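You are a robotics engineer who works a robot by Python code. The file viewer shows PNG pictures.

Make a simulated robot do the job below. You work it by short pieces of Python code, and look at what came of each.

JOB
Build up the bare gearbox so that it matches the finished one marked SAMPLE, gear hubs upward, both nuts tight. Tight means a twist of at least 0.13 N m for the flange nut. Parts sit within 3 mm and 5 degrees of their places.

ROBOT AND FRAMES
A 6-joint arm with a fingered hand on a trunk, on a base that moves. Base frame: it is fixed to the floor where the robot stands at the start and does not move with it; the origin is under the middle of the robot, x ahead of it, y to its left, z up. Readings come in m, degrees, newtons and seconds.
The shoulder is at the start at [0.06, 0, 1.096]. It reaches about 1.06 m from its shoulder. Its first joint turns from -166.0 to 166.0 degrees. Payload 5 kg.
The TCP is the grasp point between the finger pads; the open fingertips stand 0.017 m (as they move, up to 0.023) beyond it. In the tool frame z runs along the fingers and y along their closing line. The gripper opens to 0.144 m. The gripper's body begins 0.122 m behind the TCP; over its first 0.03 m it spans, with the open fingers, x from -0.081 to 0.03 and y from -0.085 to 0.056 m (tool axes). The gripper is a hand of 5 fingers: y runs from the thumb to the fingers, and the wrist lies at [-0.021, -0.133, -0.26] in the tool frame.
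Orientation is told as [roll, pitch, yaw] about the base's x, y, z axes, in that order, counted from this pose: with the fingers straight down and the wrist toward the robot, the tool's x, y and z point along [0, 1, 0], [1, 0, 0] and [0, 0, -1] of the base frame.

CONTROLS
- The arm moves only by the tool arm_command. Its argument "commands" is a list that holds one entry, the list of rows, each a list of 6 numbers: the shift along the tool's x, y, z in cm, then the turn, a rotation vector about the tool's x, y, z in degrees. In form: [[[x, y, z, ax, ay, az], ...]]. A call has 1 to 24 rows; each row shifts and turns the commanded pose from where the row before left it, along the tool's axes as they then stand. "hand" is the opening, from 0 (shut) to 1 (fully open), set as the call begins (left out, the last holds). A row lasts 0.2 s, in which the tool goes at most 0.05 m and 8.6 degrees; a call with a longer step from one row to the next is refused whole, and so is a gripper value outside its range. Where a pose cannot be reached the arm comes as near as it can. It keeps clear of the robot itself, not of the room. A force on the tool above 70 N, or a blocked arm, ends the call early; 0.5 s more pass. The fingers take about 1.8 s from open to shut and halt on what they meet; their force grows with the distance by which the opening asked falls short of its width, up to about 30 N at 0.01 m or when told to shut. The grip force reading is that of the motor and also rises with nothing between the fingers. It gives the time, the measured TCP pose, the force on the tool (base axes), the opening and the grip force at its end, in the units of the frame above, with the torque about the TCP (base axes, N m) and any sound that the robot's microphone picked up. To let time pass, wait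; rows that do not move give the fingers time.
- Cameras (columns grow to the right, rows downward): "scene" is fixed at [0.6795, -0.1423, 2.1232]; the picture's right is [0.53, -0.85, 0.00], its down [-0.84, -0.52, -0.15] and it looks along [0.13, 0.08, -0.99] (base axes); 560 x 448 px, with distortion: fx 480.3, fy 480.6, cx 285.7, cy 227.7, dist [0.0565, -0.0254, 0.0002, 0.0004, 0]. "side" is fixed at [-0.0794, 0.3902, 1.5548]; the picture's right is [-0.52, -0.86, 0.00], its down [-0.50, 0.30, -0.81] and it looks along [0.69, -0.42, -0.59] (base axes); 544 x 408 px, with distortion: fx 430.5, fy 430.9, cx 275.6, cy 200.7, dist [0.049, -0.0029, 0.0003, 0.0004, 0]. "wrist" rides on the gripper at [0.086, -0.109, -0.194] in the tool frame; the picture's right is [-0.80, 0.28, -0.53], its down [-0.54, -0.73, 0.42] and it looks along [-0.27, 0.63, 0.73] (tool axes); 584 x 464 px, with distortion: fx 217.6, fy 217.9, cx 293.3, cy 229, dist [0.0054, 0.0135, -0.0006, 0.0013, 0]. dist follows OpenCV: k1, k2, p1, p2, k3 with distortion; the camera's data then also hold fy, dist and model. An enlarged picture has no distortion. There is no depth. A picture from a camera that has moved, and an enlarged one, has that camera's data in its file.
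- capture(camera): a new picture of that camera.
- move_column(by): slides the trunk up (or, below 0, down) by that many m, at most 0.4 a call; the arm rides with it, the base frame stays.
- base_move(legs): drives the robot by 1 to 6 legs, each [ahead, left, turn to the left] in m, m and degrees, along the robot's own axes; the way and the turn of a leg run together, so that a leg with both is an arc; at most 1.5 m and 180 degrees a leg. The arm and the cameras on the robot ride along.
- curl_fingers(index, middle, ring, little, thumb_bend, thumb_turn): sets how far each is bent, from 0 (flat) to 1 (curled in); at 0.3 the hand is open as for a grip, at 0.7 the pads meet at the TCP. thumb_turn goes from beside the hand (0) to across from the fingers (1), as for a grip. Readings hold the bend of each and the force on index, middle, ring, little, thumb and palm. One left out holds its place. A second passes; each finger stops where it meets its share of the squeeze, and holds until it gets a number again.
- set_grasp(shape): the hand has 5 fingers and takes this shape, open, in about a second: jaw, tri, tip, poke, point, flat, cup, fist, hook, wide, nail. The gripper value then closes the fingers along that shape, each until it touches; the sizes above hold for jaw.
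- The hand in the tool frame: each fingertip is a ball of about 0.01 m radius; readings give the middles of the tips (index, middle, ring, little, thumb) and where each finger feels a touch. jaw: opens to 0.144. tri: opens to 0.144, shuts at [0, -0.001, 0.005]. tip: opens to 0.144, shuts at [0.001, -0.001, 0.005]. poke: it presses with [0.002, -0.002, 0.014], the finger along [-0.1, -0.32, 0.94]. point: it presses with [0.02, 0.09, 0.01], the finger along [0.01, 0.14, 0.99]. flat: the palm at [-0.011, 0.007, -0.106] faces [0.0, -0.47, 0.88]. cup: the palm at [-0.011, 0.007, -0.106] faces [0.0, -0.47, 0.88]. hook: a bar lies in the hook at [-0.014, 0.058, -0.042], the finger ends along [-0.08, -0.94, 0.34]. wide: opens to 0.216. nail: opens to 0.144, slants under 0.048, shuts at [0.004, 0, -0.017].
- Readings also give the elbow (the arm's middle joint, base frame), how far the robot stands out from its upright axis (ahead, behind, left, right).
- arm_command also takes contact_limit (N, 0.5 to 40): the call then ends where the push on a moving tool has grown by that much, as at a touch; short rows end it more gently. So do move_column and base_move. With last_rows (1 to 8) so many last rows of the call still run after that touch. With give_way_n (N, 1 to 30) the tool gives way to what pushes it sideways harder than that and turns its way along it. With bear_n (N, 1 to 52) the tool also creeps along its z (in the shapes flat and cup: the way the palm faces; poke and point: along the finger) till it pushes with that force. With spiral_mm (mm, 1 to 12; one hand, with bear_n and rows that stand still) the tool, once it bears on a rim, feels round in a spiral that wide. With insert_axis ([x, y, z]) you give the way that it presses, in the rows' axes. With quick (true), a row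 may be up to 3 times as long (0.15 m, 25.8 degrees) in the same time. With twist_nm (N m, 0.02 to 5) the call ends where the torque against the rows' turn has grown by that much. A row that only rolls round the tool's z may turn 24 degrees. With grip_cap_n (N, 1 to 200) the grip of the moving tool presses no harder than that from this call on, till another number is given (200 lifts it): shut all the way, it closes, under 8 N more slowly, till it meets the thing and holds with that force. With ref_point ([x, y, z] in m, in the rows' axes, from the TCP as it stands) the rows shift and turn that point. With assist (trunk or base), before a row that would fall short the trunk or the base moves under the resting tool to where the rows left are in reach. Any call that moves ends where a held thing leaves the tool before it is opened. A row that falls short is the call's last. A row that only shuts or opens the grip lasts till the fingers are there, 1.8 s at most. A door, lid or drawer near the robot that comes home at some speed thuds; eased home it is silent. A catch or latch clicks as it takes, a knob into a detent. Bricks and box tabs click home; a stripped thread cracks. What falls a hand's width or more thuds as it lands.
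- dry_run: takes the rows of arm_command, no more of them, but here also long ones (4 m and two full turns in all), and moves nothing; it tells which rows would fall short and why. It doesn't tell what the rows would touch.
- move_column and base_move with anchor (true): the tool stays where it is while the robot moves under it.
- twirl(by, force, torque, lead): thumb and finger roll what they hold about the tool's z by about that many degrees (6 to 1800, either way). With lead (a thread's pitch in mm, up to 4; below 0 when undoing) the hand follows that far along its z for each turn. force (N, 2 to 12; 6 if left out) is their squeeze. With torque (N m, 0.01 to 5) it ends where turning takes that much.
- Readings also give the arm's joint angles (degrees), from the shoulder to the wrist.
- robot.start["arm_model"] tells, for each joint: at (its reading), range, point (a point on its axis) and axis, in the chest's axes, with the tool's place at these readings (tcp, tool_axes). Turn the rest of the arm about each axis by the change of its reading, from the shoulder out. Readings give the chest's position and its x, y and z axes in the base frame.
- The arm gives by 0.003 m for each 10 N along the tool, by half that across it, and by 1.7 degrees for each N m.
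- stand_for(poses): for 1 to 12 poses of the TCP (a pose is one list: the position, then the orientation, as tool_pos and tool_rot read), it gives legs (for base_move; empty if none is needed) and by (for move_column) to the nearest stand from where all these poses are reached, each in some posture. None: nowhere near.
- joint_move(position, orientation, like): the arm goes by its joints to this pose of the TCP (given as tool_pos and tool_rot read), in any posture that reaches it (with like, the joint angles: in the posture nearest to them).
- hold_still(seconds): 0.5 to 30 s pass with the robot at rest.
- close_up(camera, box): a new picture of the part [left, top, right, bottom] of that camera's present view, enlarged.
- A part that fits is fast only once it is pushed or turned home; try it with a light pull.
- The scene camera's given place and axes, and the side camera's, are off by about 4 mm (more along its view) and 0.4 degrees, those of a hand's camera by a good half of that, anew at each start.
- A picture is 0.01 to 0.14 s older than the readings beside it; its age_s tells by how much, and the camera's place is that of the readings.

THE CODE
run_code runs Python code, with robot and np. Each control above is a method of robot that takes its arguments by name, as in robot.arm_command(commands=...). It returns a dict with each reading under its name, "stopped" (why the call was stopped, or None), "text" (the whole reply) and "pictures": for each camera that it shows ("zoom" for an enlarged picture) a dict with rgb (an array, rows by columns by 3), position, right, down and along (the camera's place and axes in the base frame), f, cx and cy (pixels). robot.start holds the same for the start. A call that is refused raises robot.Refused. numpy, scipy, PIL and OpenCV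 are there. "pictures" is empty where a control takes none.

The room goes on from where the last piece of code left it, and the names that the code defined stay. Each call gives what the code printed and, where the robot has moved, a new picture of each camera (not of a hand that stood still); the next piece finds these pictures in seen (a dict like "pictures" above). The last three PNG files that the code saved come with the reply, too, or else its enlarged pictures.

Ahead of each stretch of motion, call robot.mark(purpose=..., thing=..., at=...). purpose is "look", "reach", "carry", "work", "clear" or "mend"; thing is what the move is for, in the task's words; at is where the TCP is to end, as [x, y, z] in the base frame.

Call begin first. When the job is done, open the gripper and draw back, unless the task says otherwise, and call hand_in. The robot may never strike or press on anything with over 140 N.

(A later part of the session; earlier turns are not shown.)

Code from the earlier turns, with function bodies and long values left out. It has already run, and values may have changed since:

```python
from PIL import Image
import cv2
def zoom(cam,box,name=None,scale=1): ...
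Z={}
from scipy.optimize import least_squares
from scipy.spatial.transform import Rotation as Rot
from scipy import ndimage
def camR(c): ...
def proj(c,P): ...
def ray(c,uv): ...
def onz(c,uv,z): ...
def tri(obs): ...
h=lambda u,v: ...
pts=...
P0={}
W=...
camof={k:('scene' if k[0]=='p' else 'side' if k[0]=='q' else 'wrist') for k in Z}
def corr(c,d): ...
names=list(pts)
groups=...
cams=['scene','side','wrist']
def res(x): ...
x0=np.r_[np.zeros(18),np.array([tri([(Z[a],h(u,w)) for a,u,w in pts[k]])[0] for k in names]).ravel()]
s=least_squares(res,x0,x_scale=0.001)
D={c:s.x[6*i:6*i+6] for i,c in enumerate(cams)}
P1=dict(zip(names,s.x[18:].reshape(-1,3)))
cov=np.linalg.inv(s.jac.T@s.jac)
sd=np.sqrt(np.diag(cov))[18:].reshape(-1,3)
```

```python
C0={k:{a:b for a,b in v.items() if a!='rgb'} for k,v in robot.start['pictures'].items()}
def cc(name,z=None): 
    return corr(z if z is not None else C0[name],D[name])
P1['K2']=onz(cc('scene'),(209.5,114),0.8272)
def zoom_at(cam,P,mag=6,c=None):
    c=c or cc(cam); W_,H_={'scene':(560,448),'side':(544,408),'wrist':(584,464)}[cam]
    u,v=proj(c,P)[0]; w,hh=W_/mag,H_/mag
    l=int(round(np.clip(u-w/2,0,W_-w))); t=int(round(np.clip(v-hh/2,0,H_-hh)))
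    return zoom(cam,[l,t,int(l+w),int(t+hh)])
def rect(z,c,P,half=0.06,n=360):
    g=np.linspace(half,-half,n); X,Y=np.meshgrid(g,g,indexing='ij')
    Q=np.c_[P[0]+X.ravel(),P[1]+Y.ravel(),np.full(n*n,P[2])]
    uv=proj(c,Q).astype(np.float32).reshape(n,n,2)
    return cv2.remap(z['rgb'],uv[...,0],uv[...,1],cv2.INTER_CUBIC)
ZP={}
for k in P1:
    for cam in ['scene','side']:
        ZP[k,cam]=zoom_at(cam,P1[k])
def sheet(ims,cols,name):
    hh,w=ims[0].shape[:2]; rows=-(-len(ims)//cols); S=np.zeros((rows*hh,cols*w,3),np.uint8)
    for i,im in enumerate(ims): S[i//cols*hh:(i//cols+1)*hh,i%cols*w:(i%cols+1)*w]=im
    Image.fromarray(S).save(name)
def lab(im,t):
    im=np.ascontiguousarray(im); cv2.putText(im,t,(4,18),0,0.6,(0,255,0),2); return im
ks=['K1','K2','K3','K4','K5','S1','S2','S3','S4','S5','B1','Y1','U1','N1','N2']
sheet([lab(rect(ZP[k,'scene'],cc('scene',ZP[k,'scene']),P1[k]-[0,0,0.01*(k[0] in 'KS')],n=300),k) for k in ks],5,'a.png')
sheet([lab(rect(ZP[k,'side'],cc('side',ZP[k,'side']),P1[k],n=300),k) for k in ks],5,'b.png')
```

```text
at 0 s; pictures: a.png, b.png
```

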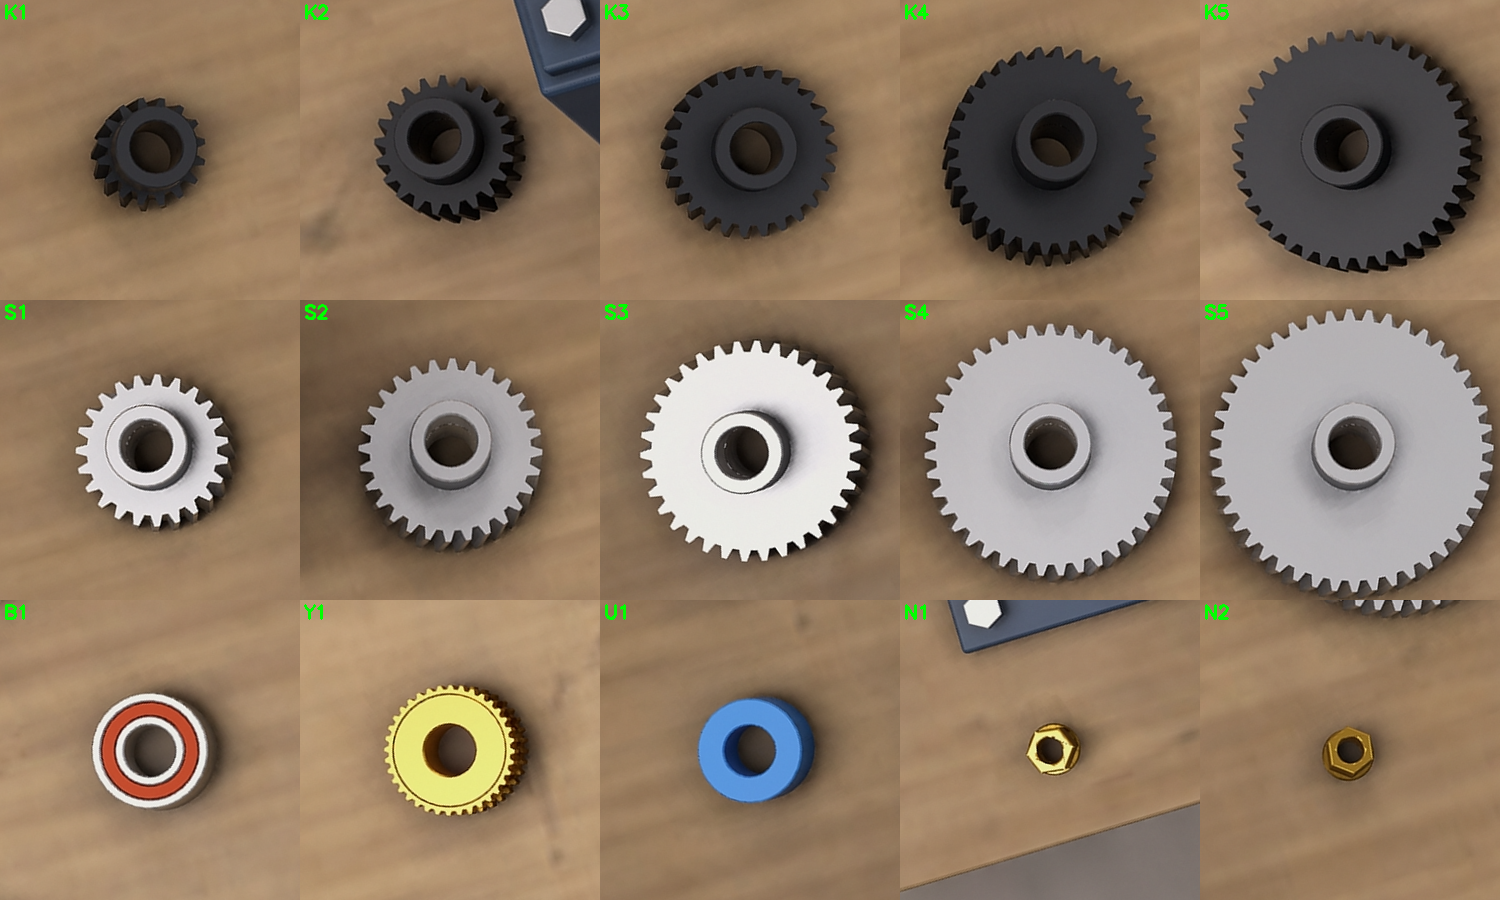

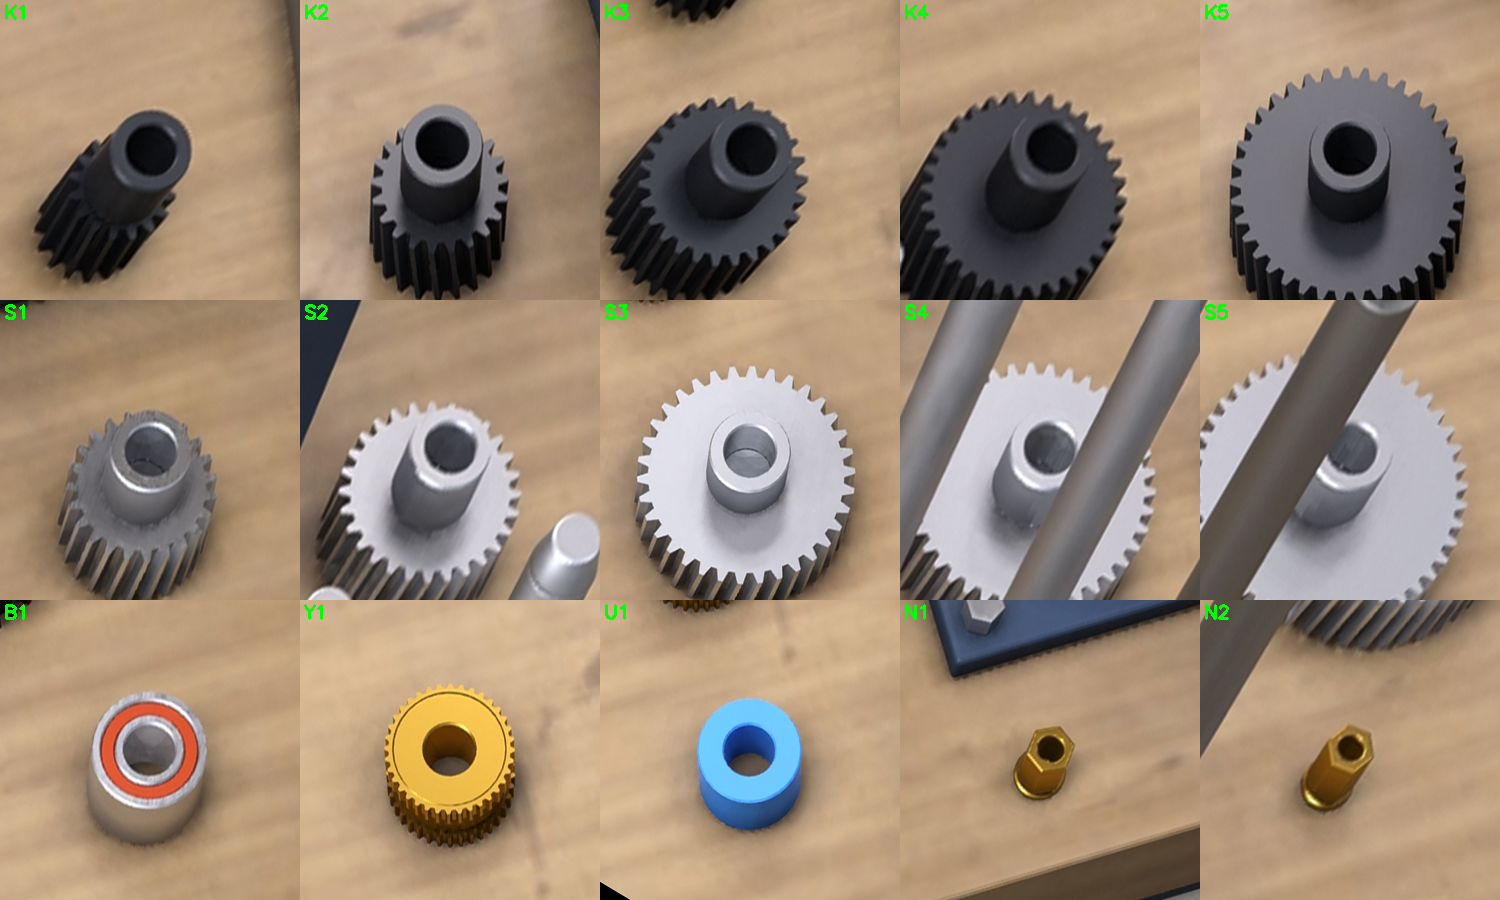

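```python
for k in P1:
    u,v=proj(cc('wrist'),P1[k])[0]
    if 5<u<579 and 5<v<459: ZP[k,'wrist']=zoom_at('wrist',P1[k])
RAD={}
for k in P1:
    if k[0] in 'KS': RAD[k]=[0.0106,0.0162]
    elif k[0]=='B': RAD[k]=[0.0136,0.0197]
    elif k[0]=='Y': RAD[k]=[0.0106]
    elif k[0]=='U': RAD[k]=[0.0106,0.0205]
    elif k[0]=='N': RAD[k]=[0.005]
    elif k in('h1','h4'): RAD[k]=[0.006]
    elif k in('h2','h3'): RAD[k]=[0.011]
    elif k[:2]=='sh': RAD[k]=[0.007]
    elif k[:2]=='po': RAD[k]=[0.004]
    elif k[:2]=='bo': RAD[k]=[0.0072]
def fitcirc(z,c,P,radii,search=0.003,sig=1.0,fixr=False,arc=None):
    """centre (in the plane z=P[2]) that gives the strongest edges on the given circles"""
    img=np.sqrt(z['rgb'].astype(np.float32)+4)
    img=cv2.GaussianBlur(img,(0,0),sig)
    gx=cv2.Sobel(img,cv2.CV_32F,1,0,ksize=3); gy=cv2.Sobel(img,cv2.CV_32F,0,1,ksize=3)
    th=np.linspace(0,2*np.pi,90,endpoint=False) if arc is None else arc
    E=np.c_[np.cos(th),np.sin(th),0*th]; T=np.c_[-np.sin(th),np.cos(th),0*th]
    def score(p):
        Q=np.array([P[0]+p[0],P[1]+p[1],P[2]]); s=0
        for i,r in enumerate(radii):
            rr=r+(p[2+i] if len(p)>2 else 0)
            uv=proj(c,Q+rr*E); t=proj(c,Q+rr*E+1e-4*T)-uv; t/=np.linalg.norm(t,axis=1)[:,None]
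            g=0
            for ch in range(3):
                a=ndimage.map_coordinates(gx[...,ch],uv.T[::-1],order=1); b=ndimage.map_coordinates(gy[...,ch],uv.T[::-1],order=1)
                g=g+(a*t[:,1]-b*t[:,0])**2
            s+=np.mean((g+0.5)**0.25)
        return -s
    g=np.arange(-search,search+1e-9,0.0005)
    best=min(((score([a,b]),a,b) for a in g for b in g))
    from scipy.optimize import minimize
    x0=np.array([best[1],best[2]]+([] if fixr else [0]*len(radii)))
    o=minimize(lambda x:score(x/1000),x0*1000,method='Nelder-Mead',options=dict(initial_simplex=np.vstack([x0*1000,x0*1000+0.25*np.eye(len(x0))]),xatol=0.01,fatol=1e-4))
    p=o.x/1000
    return np.array([P[0]+p[0],P[1]+p[1],P[2]]),[r+(0 if fixr else p[2+i]) for i,r in enumerate(radii)],-o.fun
def drawfit(z,c,Q,radii,half=0.025,n=160):
    im=rect(z,c,Q,half,n).copy()
    for r in radii:
        for t in np.linspace(0,2*np.pi,24,endpoint=False):
            cv2.circle(im,(int(round((n-1)/2+r/half*(n-1)/2*np.cos(t))),int(round((n-1)/2+r/half*(n-1)/2*np.sin(t)))),0,(0,255,0),-1)
    return im
FIT={}
for cam,nm in zip(cams,'abc'):
    ims=[]
    for k in P1:
        if (k,cam) not in ZP: continue
        z=ZP[k,cam]; c=cc(cam,z)
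        Q,rr,sc=fitcirc(z,c,P1[k],RAD[k],search=0.003 if k=='K2' else 0.0015,sig=1.5 if cam=='wrist' else 1)
        FIT[k,cam]=(Q,rr,proj(c,Q)[0])
        print(cam,k,((Q-P1[k])[:2]*1000).round(2),(np.array(rr)*2000).round(2),end=' | ')
        ims.append(lab(drawfit(z,c,Q,rr,0.025 if RAD[k][-1]>0.009 else 0.015),k))
    sheet(ims,8,nm+'.png'); print()
```

```text
scene B1 [-0.29  0.14] [26.94 40.14] | scene B2 [-0.04 -0.25] [27.   40.14] | scene B3 [-0.15 -0.08] [27.08 40.  ] | scene B4 [ 0.16 -0.09] [27.06 39.97] | scene Y1 [-0.05  0.  ] [21.54] | scene Y2 [-0.28  0.  ] [21.67] | scene U1 [-0.28  0.13] [20.88 41.36] | scene U2 [-0.41 -0.34] [20.76 41.65] | scene S3 [-0.51  0.24] [21.51 32.83] | scene K5 [ 0.3  -0.57] [21.34 31.51] | scene S1 [ 0.01 -0.45] [21.35 32.75] | scene S2 [ 0.07 -0.29] [21.08 31.54] | scene S4 [0.31 0.  ] [20.96 32.52] | scene S5 [-0.15 -0.73] [20.91 31.76] | scene K4 [-0.06 -0.74] [21.08 32.06] | scene K1 [-0.37 -0.51] [21.34 31.81] | scene K3 [-0.27 -0.52] [21.25 32.11] | scene N2 [-0.07 -0.24] [10.77] | scene postL [-0.11 -0.05] [7.77] | scene shL [ 0.12 -0.81] [13.94] | scene postR [-0.12  0.08] [7.87] | scene h1 [-0.62 -0.22] [11.67] | scene h2 [-0.55 -0.29] [21.64] | scene h3 [-0.26 -0.34] [21.59] | scene h4 [-0.44 -0.5 ] [11.67] | scene N1 [-0.28  0.  ] [11.16] | scene shR [-0.03 -0.55] [13.93] | scene bo1 [-0.06 -0.31] [14.04] | scene bo2 [-0.31 -0.2 ] [14.04] | scene bo3 [-0.68 -0.22] [14.18] | scene bo4 [-0.56 -0.43] [14.14] | scene K2 [2.11 2.43] [21.22 31.7 ] | 
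side B1 [-0.18  0.29] [27.56 39.57] | side B2 [ 0.1  -0.27] [27.64 39.57] | side B3 [ 0.8  -0.11] [27.56 39.51] | side B4 [ 1.29 -0.24] [27.69 39.32] | side Y1 [-0.1   0.33] [21.14] | side Y2 [-0.2   0.08] [21.22] | side U1 [-0.33  0.28] [20.62 41.83] | side U2 [ 0.13 -0.45] [20.39 41.88] | side S3 [-0.74  0.37] [21.03 32.4 ] | side K5 [-0.02  0.3 ] [20.76 32.25] | side S1 [-0.8  -0.13] [20.23 33.25] | side S2 [0.65 0.01] [20.32 33.61] | side S4 [0.27 0.42] [20.27 32.97] | side S5 [-0.49 -0.59] [19.47 30.81] | side K4 [ 0.67 -0.87] [19.95 34.01] | side K1 [-0.39 -0.35] [20.1  32.66] | side K3 [ 0.11 -0.35] [20.24 32.65] | side N2 [ 0.55 -0.21] [9.99] | side postL [ 0.25 -0.48] [8.13] | side shL [-0.22 -0.97] [14.5] | side postR [ 0.36 -0.86] [8.12] | side h1 [-0.92  0.56] [10.95] | side h2 [-0.68  0.26] [21.01] | side h3 [-0.48  0.22] [21.17] | side h4 [-0.5   0.29] [11.07] | side N1 [ 0.32 -0.25] [10.31] | side shR [-0.62 -0.56] [14.41] | side bo1 [-0.25  0.03] [14.36] | side bo2 [-0.21 -0.02] [14.45] | side bo3 [-0.74  0.04] [14.43] | side bo4 [-0.38 -0.13] [14.43] | side K2 [2.18 3.07] [20.84 31.56] | 
wrist B1 [0.8  0.24] [27.92 39.1 ] | wrist B2 [ 1.38 -0.57] [28.32 38.84] | wrist B3 [-2.33 -0.06] [27.56 40.08] | wrist B4 [-1.85 -0.24] [27.76 40.52] | wrist U2 [ 1.56 -1.16] [20.31 41.8 ] | wrist K5 [ 1.2  -0.32] [19.8  33.33] | wrist S1 [ 0.65 -1.02] [19.63 33.62] | wrist S2 [ 3.04 -0.79] [19.76 34.35] | wrist S4 [ 1.86 -0.43] [20.02 32.46] | wrist S5 [ 0.87 -1.65] [19.75 29.42] | wrist K4 [ 1.35 -1.64] [18.8  27.99] | wrist K1 [ 1.46 -1.63] [19.93 32.24] | wrist K3 [ 1.25 -1.56] [20.06 32.07] | wrist N2 [ 1.96 -1.03] [9.48] | wrist postL [1.34 0.2 ] [8.31] | wrist shL [ 1.23 -1.22] [15.29] | wrist postR [ 2.52 -0.44] [8.4] | wrist h1 [ 1.   -1.25] [10.1] | wrist h2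 [ 1.08 -1.24] [20.34] | wrist h3 [-5.1   1.99] [19.51] | wrist h4 [ 2.2  -1.99] [9.74] | wrist N1 [ 0.94 -0.22] [10.13] | wrist shR [ 1.35 -1.28] [15.31] | wrist bo1 [-13.8    6.11] [0.] | wrist bo2 [ 0.61 -0.53] [14.62] | wrist bo3 [ 0.7  -0.75] [14.36] | wrist bo4 [ 0.83 -1.09] [14.53] | wrist K2 [4.09 2.36] [21.07 33.02] |
at 0 s; pictures: a.png, b.png, c.png
```

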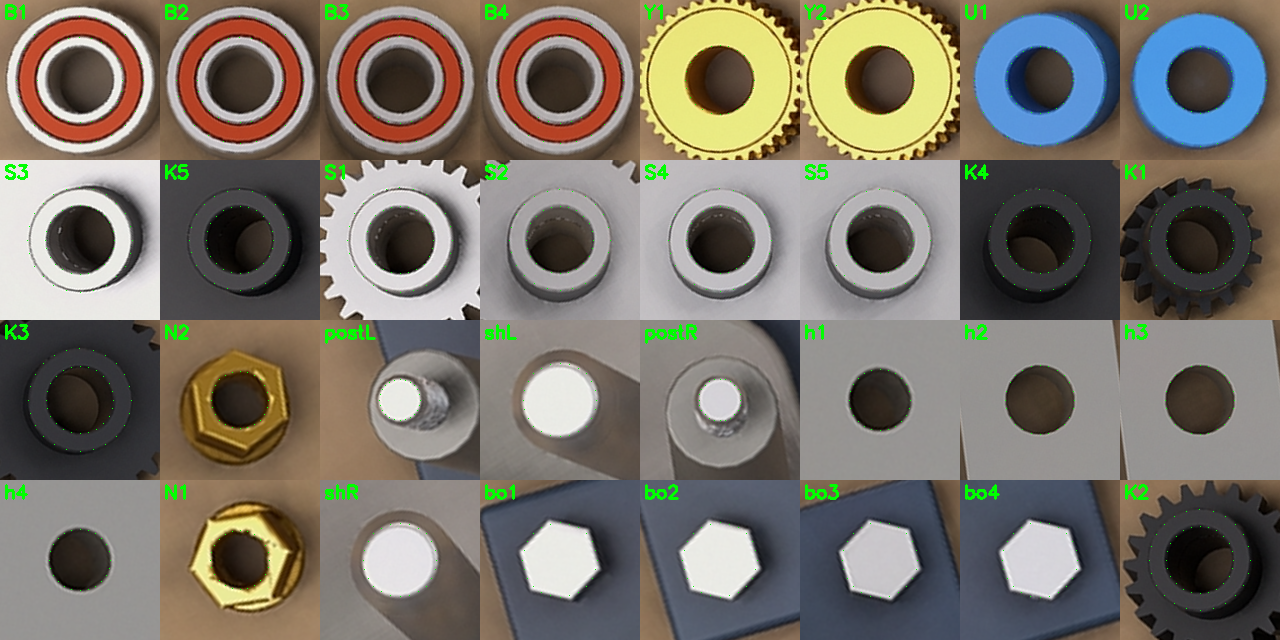

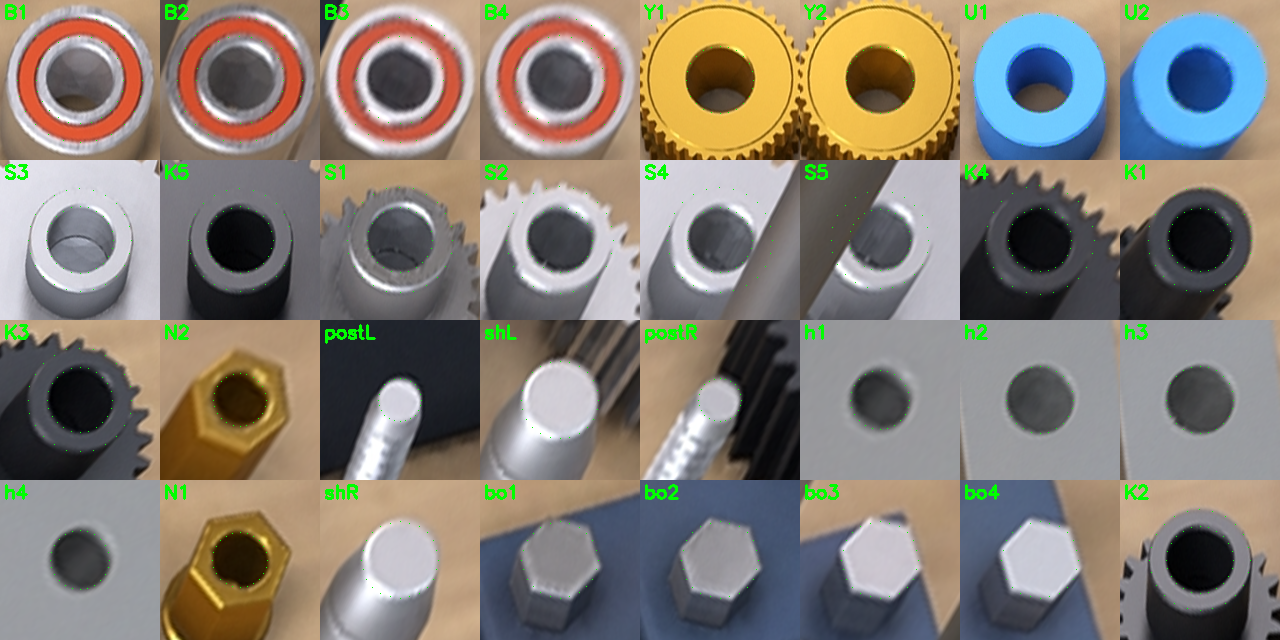

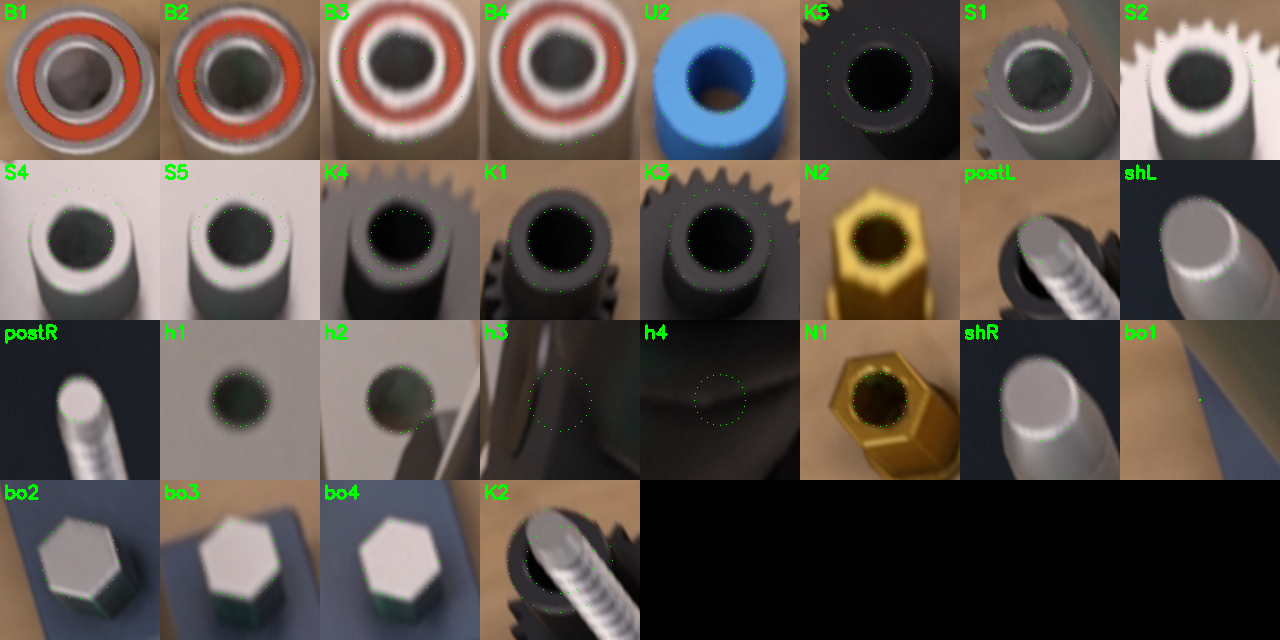

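```python
def nom(z): return {a:b for a,b in z.items() if a!='rgb'}
OBS=[]  # landmark, camera name, view, nominal camera, uv, sigma px
bad={('B3','wrist'),('B4','wrist'),('h3','wrist'),('h4','wrist'),('bo1','wrist'),('K2','wrist'),('K4','wrist'),('S5','wrist'),('S5','side'),('S2','wrist')}
for (k,cam),(Q,rr,uv) in FIT.items():
    if (k,cam) in bad: continue
    OBS.append((k,cam,'v0',nom(ZP[k,cam]),uv,0.4 if cam!='wrist' else 0.6))
def corr2(c,cam,D,dv=None):
    if cam!='wrist': return corr(c,D[cam])
    R=camR(c); d=np.r_[R.T@D[cam][:3],R.T@D[cam][3:]]
    if dv is not None: d=d+dv
    return corr(c,d)
groups[1]=groups[1]+['K2']
EXTRA=[]
DV={}
def BA(verbose=True):
    global D,DV,P1
    names=sorted({o[0] for o in OBS}); views=sorted({o[2] for o in OBS if o[1]=='wrist'})
    nv=len(views)
    pre=[(names.index(o[0]),o[1],views.index(o[2]) if o[1]=='wrist' else -1,camR(o[3]),np.array(o[3]['position']),o[3]['f'],np.array([o[3]['cx'],o[3]['cy']]),o[4],o[5]) for o in OBS]
    idx=np.array([p[0] for p in pre]); ci=np.array([cams.index(p[1]) for p in pre]); vi=np.array([p[2] for p in pre])
    Rs=np.array([p[3] for p in pre]); pos=np.array([p[4] for p in pre]); f=np.array([p[5] for p in pre]); c0=np.array([p[6] for p in pre]); uv=np.array([p[7] for p in pre]); sg=np.array([p[8] for p in pre])
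    w=ci==2
    def res(x):
        Dm=x[:18].reshape(3,6); V=x[18:18+6*nv].reshape(-1,6); P=x[18+6*nv:].reshape(-1,3)
        d=Dm[ci].copy()
        d[w,:3]=np.einsum('nji,nj->ni',Rs[w],d[w,:3])+V[vi[w],:3]; d[w,3:]=np.einsum('nji,nj->ni',Rs[w],d[w,3:])+V[vi[w],3:]
        q=Rot.from_rotvec(-d[:,3:]).apply(P[idx]-pos-d[:,:3]); q=np.einsum('nij,nj->ni',Rs,q)
        e=((q[:,:2]/q[:,2:]*f[:,None]+c0-uv)/sg[:,None]).ravel()
        e=np.sign(e)*np.sqrt(2*4*(np.sqrt(1+e*e/4)-1))
        r=list(e)
        for g in groups:
            zz=np.array([P[names.index(k),2] for k in g if k in names]); r+=list((zz-zz.mean())/0.0001)
        for i in range(3):
            s=0.6 if i==2 else 1
            r+=list(Dm[i,:3]/(0.003*s))+list(Dm[i,3:]/np.radians(0.3*s))
        r+=list((V[:,:3]/0.0004).ravel())+list((V[:,3:]/np.radians(0.06)).ravel())
        PP=dict(zip(names,P))
        for fn in EXTRA: r+=list(fn(PP))
        return np.array(r)
    x0=np.r_[np.concatenate([D[c] for c in cams]),np.concatenate([DV.get(v,np.zeros(6)) for v in views]),np.concatenate([P1[k] for k in names])]
    s=least_squares(res,x0,x_scale=0.001)
    D={c:s.x[6*i:6*i+6] for i,c in enumerate(cams)}; DV=dict(zip(views,s.x[18:18+6*nv].reshape(-1,6)))
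    old=dict(P1); P1.update(zip(names,s.x[18+6*nv:].reshape(-1,3)))
    sd=np.sqrt(np.diag(np.linalg.inv(s.jac.T@s.jac)))[18+6*nv:].reshape(-1,3)
    e=s.fun[:2*len(OBS)].reshape(-1,2)
    print('rms',[round(float(np.sqrt(np.mean(e[ci==i]**2))),2) for i in range(3)],'worst',[(OBS[i][:3],e[i].round(1)) for i in np.argsort(-np.abs(e).max(1))[:4]])
    for c in cams: print(c,(D[c][:3]*1000).round(2),np.degrees(D[c][3:]).round(3))
    for v in views: print(v,(DV[v][:3]*1000).round(2),np.degrees(DV[v][3:]).round(3))
    for k,e in zip(names,sd):
        if verbose is True or k in (verbose or []): print(k,P1[k],'moved',((P1[k]-old[k])*1000).round(1),'sd',(e*1000).round(1))
def cc(name,z=None,dv=None): return corr2(z if z is not None else C0[name],name,D,dv)
BA()
for a,b in [('postL','shL'),('shL','shR'),('shR','postR'),('h1','h2'),('h2','h3'),('h3','h4'),('bo1','bo3'),('bo1','bo2')]:
    d=P1[b]-P1[a]; print(a,b,np.linalg.norm(d[:2]).round(4),np.degrees(np.arctan2(d[1],d[0])).round(2))
zoom('side',[185,150,240,195],'a.png',2); Z['q4']=zoom('side',[175,205,266,273],'b.png',2); Z['q5']=zoom('side',[70,15,230,215],'c.png',2)
```

```text
rms [0.27, 0.34, 0.28] worst [(('S1', 'scene', 'v0'), array([0.2, 1. ])), (('S1', 'side', 'v0'), array([-0.6, -0.9])), (('postR', 'side', 'v0'), array([-0.8, -0. ])), (('postL', 'wrist', 'v0'), array([ 0.7, -0.5]))]
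scene [-1.15 -1.14 -0.71] [ 0.167 -0.749  0.276]
side [0.14 1.51 1.08] [-0.151  0.245  0.067]
wrist [ 0.14 -0.14  0.36] [0.091 0.025 0.14 ]
v0 [ 0.02 -0.01 -0.01] [ 0.011 -0.014 -0.007]
B1 [0.7817 0.2535 0.816 ] moved [0.7 1.2 0.3] sd [2.3 2.1 2.7]
B2 [ 0.9585 -0.0288  0.816 ] moved [1.2 0.6 0.3] sd [2.6 2.  2.7]
B3 [ 1.2866 -0.1984  0.816 ] moved [1.8 0.9 0.3] sd [3.6 2.6 2.7]
B4 [ 1.281  -0.3081  0.816 ] moved [2.1 0.8 0.3] sd [3.6 2.6 2.7]
K1 [ 0.9008 -0.3944  0.8272] moved [ 1.1  0.  -0.1] sd [2.6 2.2 2.7]
K2 [1.0268 0.3257 0.8272] moved [ 3.6  4.1 -0. ] sd [2.9 2.5 2.7]
K3 [ 0.7966 -0.3919  0.8272] moved [ 1.2  0.  -0. ] sd [2.3 2.  2.7]
K4 [ 1.1831 -0.393   0.8272] moved [ 1.8 -0.  -0. ] sd [3.3 2.6 2.7]
K5 [0.8886 0.3365 0.8272] moved [ 1.5  1.1 -0.1] sd [2.6 2.3 2.7]
N1 [0.5979 0.0786 0.8146] moved [0.8 0.6 0.5] sd [1.9 1.7 2.7]
N2 [ 0.9095 -0.2654  0.8146] moved [1.3 0.5 0.5] sd [2.5 2.  2.7]
S1 [0.9103 0.1482 0.8271] moved [ 1.1  0.6 -0.2] sd [2.6 2.1 2.7]
S2 [ 1.1412 -0.1708  0.8272] moved [1.9 0.7 0. ] sd [3.1 2.3 2.7]
S3 [0.5777 0.2844 0.8272] moved [ 0.2  1.1 -0.1] sd [2.  1.9 2.7]
S4 [ 0.9842 -0.1334  0.8272] moved [ 1.8  0.9 -0. ] sd [2.7 2.1 2.7]
S5 [ 1.0219 -0.283   0.8272] moved [ 1.5 -0.   0. ] sd [2.8 2.2 2.7]
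U1 [0.5792 0.4046 0.8161] moved [0.3 1.2 0.4] sd [2.1 2.2 2.7]
U2 [ 0.8004 -0.2726  0.8162] moved [1.  0.3 0.3] sd [2.3 1.9 2.7]
Y1 [0.6738 0.4263 0.8162] moved [0.6 1.3 0.3] sd [2.3 2.3 2.7]
Y2 [0.6877 0.3223 0.8162] moved [0.5 1.  0.4] sd [2.2 2.1 2.7]
bo1 [0.7885 0.1451 0.8163] moved [1.  0.7 0. ] sd [2.3 1.9 2.7]
bo2 [0.6546 0.1054 0.8164] moved [0.7 0.6 0. ] sd [2.  1.8 2.7]
bo3 [ 0.8716 -0.1343  0.8163] moved [ 0.7  0.5 -0. ] sd [2.4 1.9 2.7]
bo4 [ 0.7378 -0.174   0.8163] moved [ 0.8  0.2 -0. ] sd [2.1 1.8 2.7]
h1 [ 1.0468 -0.4958  0.8145] moved [ 1.2  0.4 -0.5] sd [3.  2.5 2.7]
h2 [ 0.9702 -0.5056  0.8145] moved [ 1.2  0.3 -0.5] sd [2.8 2.4 2.7]
h3 [ 0.896  -0.5152  0.8145] moved [ 1.4  0.1 -0.5] sd [2.6 2.3 2.7]
h4 [ 0.8192 -0.5252  0.8145] moved [ 1.2  0.  -0.5] sd [2.5 2.3 2.7]
postL [0.7304 0.0956 1.0333] moved [0.5 0.3 0.8] sd [2.1 1.8 2.1]
postR [ 0.7959 -0.1246  1.0333] moved [0.7 0.2 0.8] sd [2.2 1.8 2.1]
shL [0.7527 0.0214 1.0308] moved [ 0.9 -0.5  0.2] sd [2.1 1.8 2.1]
shR [ 0.774  -0.0503  1.0308] moved [ 0.8 -0.3  0.1] sd [2.1 1.8 2.1]
postL shL 0.0774 -73.28
shL shR 0.0748 -73.47
shR postR 0.0774 -73.58
h1 h2 0.0773 -172.72
h2 h3 0.0749 -172.61
h3 h4 0.0774 -172.61
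bo1 bo3 0.2915 -73.42
bo1 bo2 0.1396 -163.49
at 0 s; pictures: a.png, b.png, c.png
```

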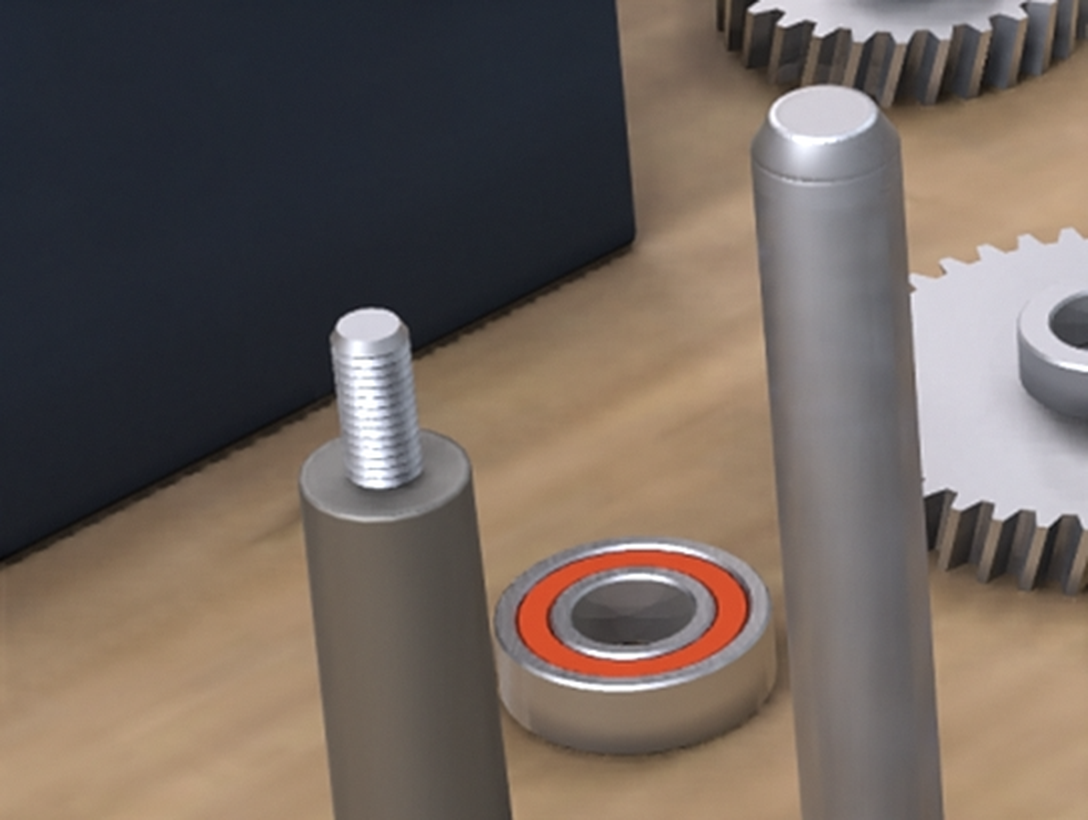

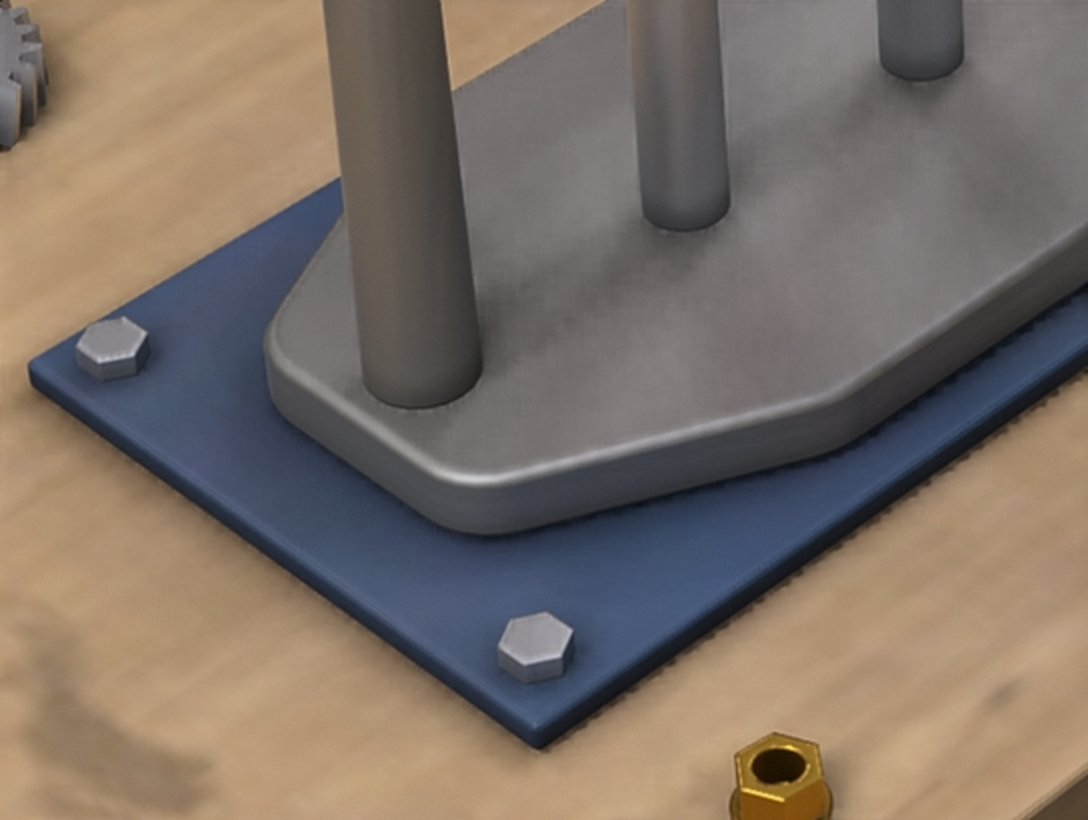

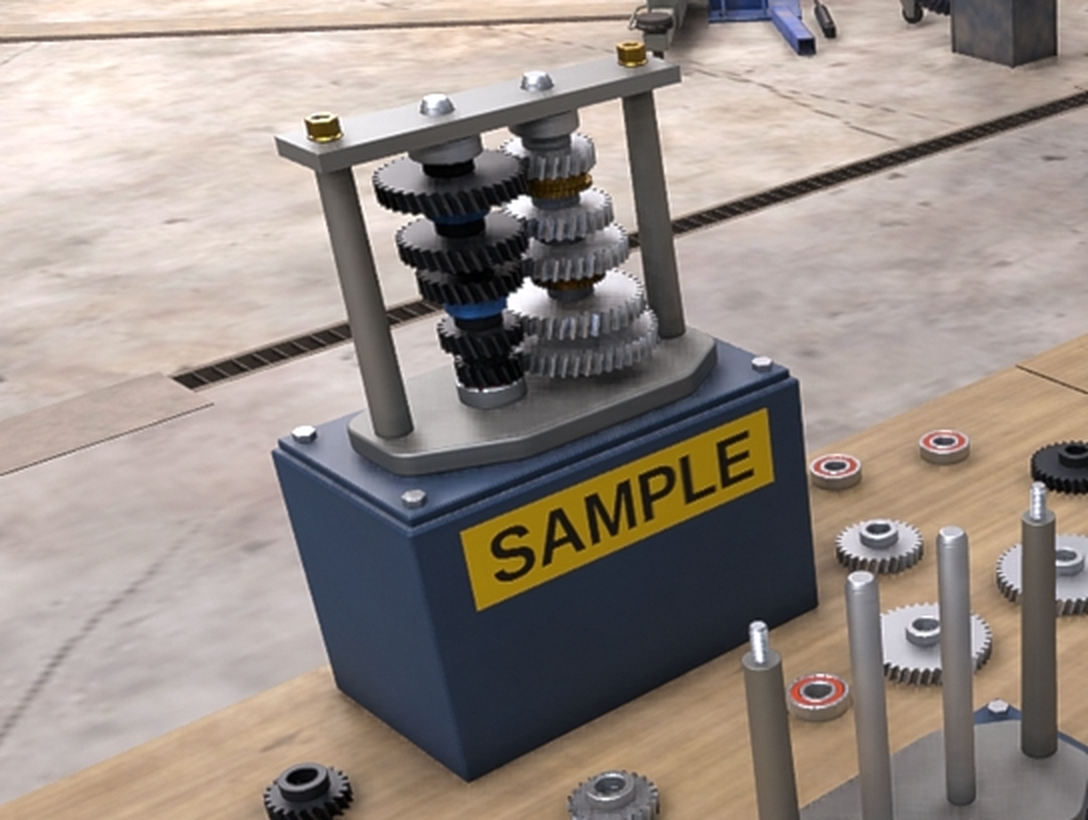

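```python
Z['sA']=zoom('scene',[215,15,385,180])
cs=cc('scene',Z['sA']); cq=cc('side',Z['q5'])
sc_full=cc('scene')
def rs(u,v): return proj(cs,ray(sc_full,(u,v))[0]+ray(sc_full,(u,v))[1])[0]
HD=np.radians(16.55); nn=np.array([np.cos(HD),np.sin(HD),0]); tt=np.array([np.sin(HD),-np.cos(HD),0])
NT=lambda P:np.array([P@nn,P@tt,P[2]]); XY=lambda n,t,z=0:n*nn+t*tt+np.array([0,0,z])
S={}
for k,a,b in [('sL',(285.3,47.3),(437,98)),('sR',(321.4,56.2),(536,75)),('nL',(247.6,35.2),(322,118)),('nR',(359.5,64.7),(630,45))]:
    S[k],e=tri([(sc_full,a),(cq,h(*b))]); print(k,S[k],NT(S[k]),np.round(e,4))
for k,b in [('box FL',(470,779)),('box FR',(817,604)),('box BL',(340,688))]:
    print(k,NT(onz(cq,h(*b),0.803)))
print('edge',[NT(onz(sc_full,p,0.803)) for p in [(25,254),(472,382),(107,35),(520,146)]])
print('base front',[NT(onz(sc_full,p,0.3)) for p in [(165,353),(225,385)]])
for k in P1: print(k,NT(P1[k]).round(3),end='; ')
def circ(im,c,P,r,col=(0,255,0),s=2,n=60):
    th=np.linspace(0,2*np.pi,n,endpoint=False)
    for p in proj(c,np.array(P)+r*np.c_[np.cos(th),np.sin(th),0*th]):
        cv2.circle(im,(int(round((p[0]+.5)*s-.5)),int(round((p[1]+.5)*s-.5))),1,col,-1)
def big(z,s=2): return cv2.resize(z['rgb'],None,fx=s,fy=s,interpolation=cv2.INTER_CUBIC)
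DIA=dict(K1=.044,K2=.057,K3=.069,K4=.083,K5=.095,S1=.061,S2=.073,S3=.088,S4=.101,S5=.113,B=.0455,Y=.052,U=.041)
z=zoom('side',[100,25,195,125]); c=cc('side',z); im=big(z)
z0=S['sL'][2]-0.2045
for sh,seq in [('sL',['B','K1','K2','U','K3','K4','U','K5','B']),('sR',['B','S5','S4','Y','S3','S2','Y','S1','B'])]:
    zz=z0
    for k in seq:
        t=0.014 if k[0] in 'KS' else 0.013
        circ(im,c,[*S[sh][:2],zz+t],DIA[k]/2); zz+=t+(0.010 if k[0] in 'KS' else 0)
Image.fromarray(im).save('a.png')
z=Z['q4']; c=cc('side',z); im=big(z)
for zz,col in [(0.825,(255,0,0)),(0.83,(0,255,0))]:
    circ(im,c,[*P1['shL'][:2],zz],0.01,col); circ(im,c,[*P1['postL'][:2],zz],0.012,col)
Image.fromarray(im).save('b.png')
z=zoom('side',[185,150,240,195]); c=cc('side',z); im=big(z)
circ(im,c,P1['shL'],0.007); circ(im,c,P1['shL']-[0,0,0.007],0.01);circ(im,c,P1['postL']-[0,0,0.024],0.012);circ(im,c,P1['postL']-[0,0,0.024],0.005)
circ(im,c,P1['B2'],0.0228);circ(im,c,P1['B2']-[0,0,0.013],0.0228)
Image.fromarray(im).save('c.png')
```

```text
sL [1.1142 0.1282 1.2305] [1.1045 0.1945 1.2305] [0.0007 0.0007]
sR [1.1367 0.0573 1.23  ] [1.106  0.2688 1.23  ] [0.0005 0.0005]
nL [1.0933 0.2033 1.2346] [1.1059 0.1166 1.2346] [0. 0.]
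nR [ 1.1593 -0.0165  1.2346] [1.1065 0.346  1.2346] [0.0007 0.0007]
box FL [1.0216 0.0712 0.803 ]
box FR [1.0221 0.3969 0.803 ]
box BL [1.1948 0.0692 0.803 ]
edge [array([ 0.561 , -0.3852,  0.803 ]), array([0.5611, 0.8566, 0.803 ]), array([ 1.2322, -0.3832,  0.803 ]), array([1.2285, 0.8525, 0.803 ])]
base front [array([ 0.337 , -0.0431,  0.3   ]), array([0.2883, 0.2008, 0.3   ])]
B1 [ 0.822 -0.02   0.816]; B2 [0.911 0.301 0.816]; B3 [1.177 0.557 0.816]; B4 [1.14  0.66  0.816]; Y1 [ 0.767 -0.217  0.816]; Y2 [ 0.751 -0.113  0.816]; U1 [ 0.67  -0.223  0.816]; U2 [0.69  0.489 0.816]; S3 [ 0.635 -0.108  0.827]; K5 [ 0.948 -0.069  0.827]; S1 [0.915 0.117 0.827]; S2 [1.045 0.489 0.827]; S4 [0.905 0.408 0.827]; S5 [0.899 0.562 0.827]; K4 [1.022 0.714 0.827]; K1 [0.751 0.635 0.827]; K3 [0.652 0.603 0.827]; N2 [0.796 0.514 0.815]; postL [0.727 0.116 1.033]; shL [0.728 0.194 1.031]; postR [0.727 0.346 1.033]; h1 [0.862 0.773 0.815]; h2 [0.786 0.761 0.815]; h3 [0.712 0.749 0.815]; h4 [0.636 0.737 0.815]; N1 [0.596 0.095 0.815]; shR [0.728 0.269 1.031]; bo1 [0.797 0.086 0.816]; bo2 [0.658 0.085 0.816]; bo3 [0.797 0.377 0.816]; bo4 [0.658 0.377 0.816]; K2 [ 1.077 -0.02   0.827];
at 0 s; pictures: a.png, b.png, c.png
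```

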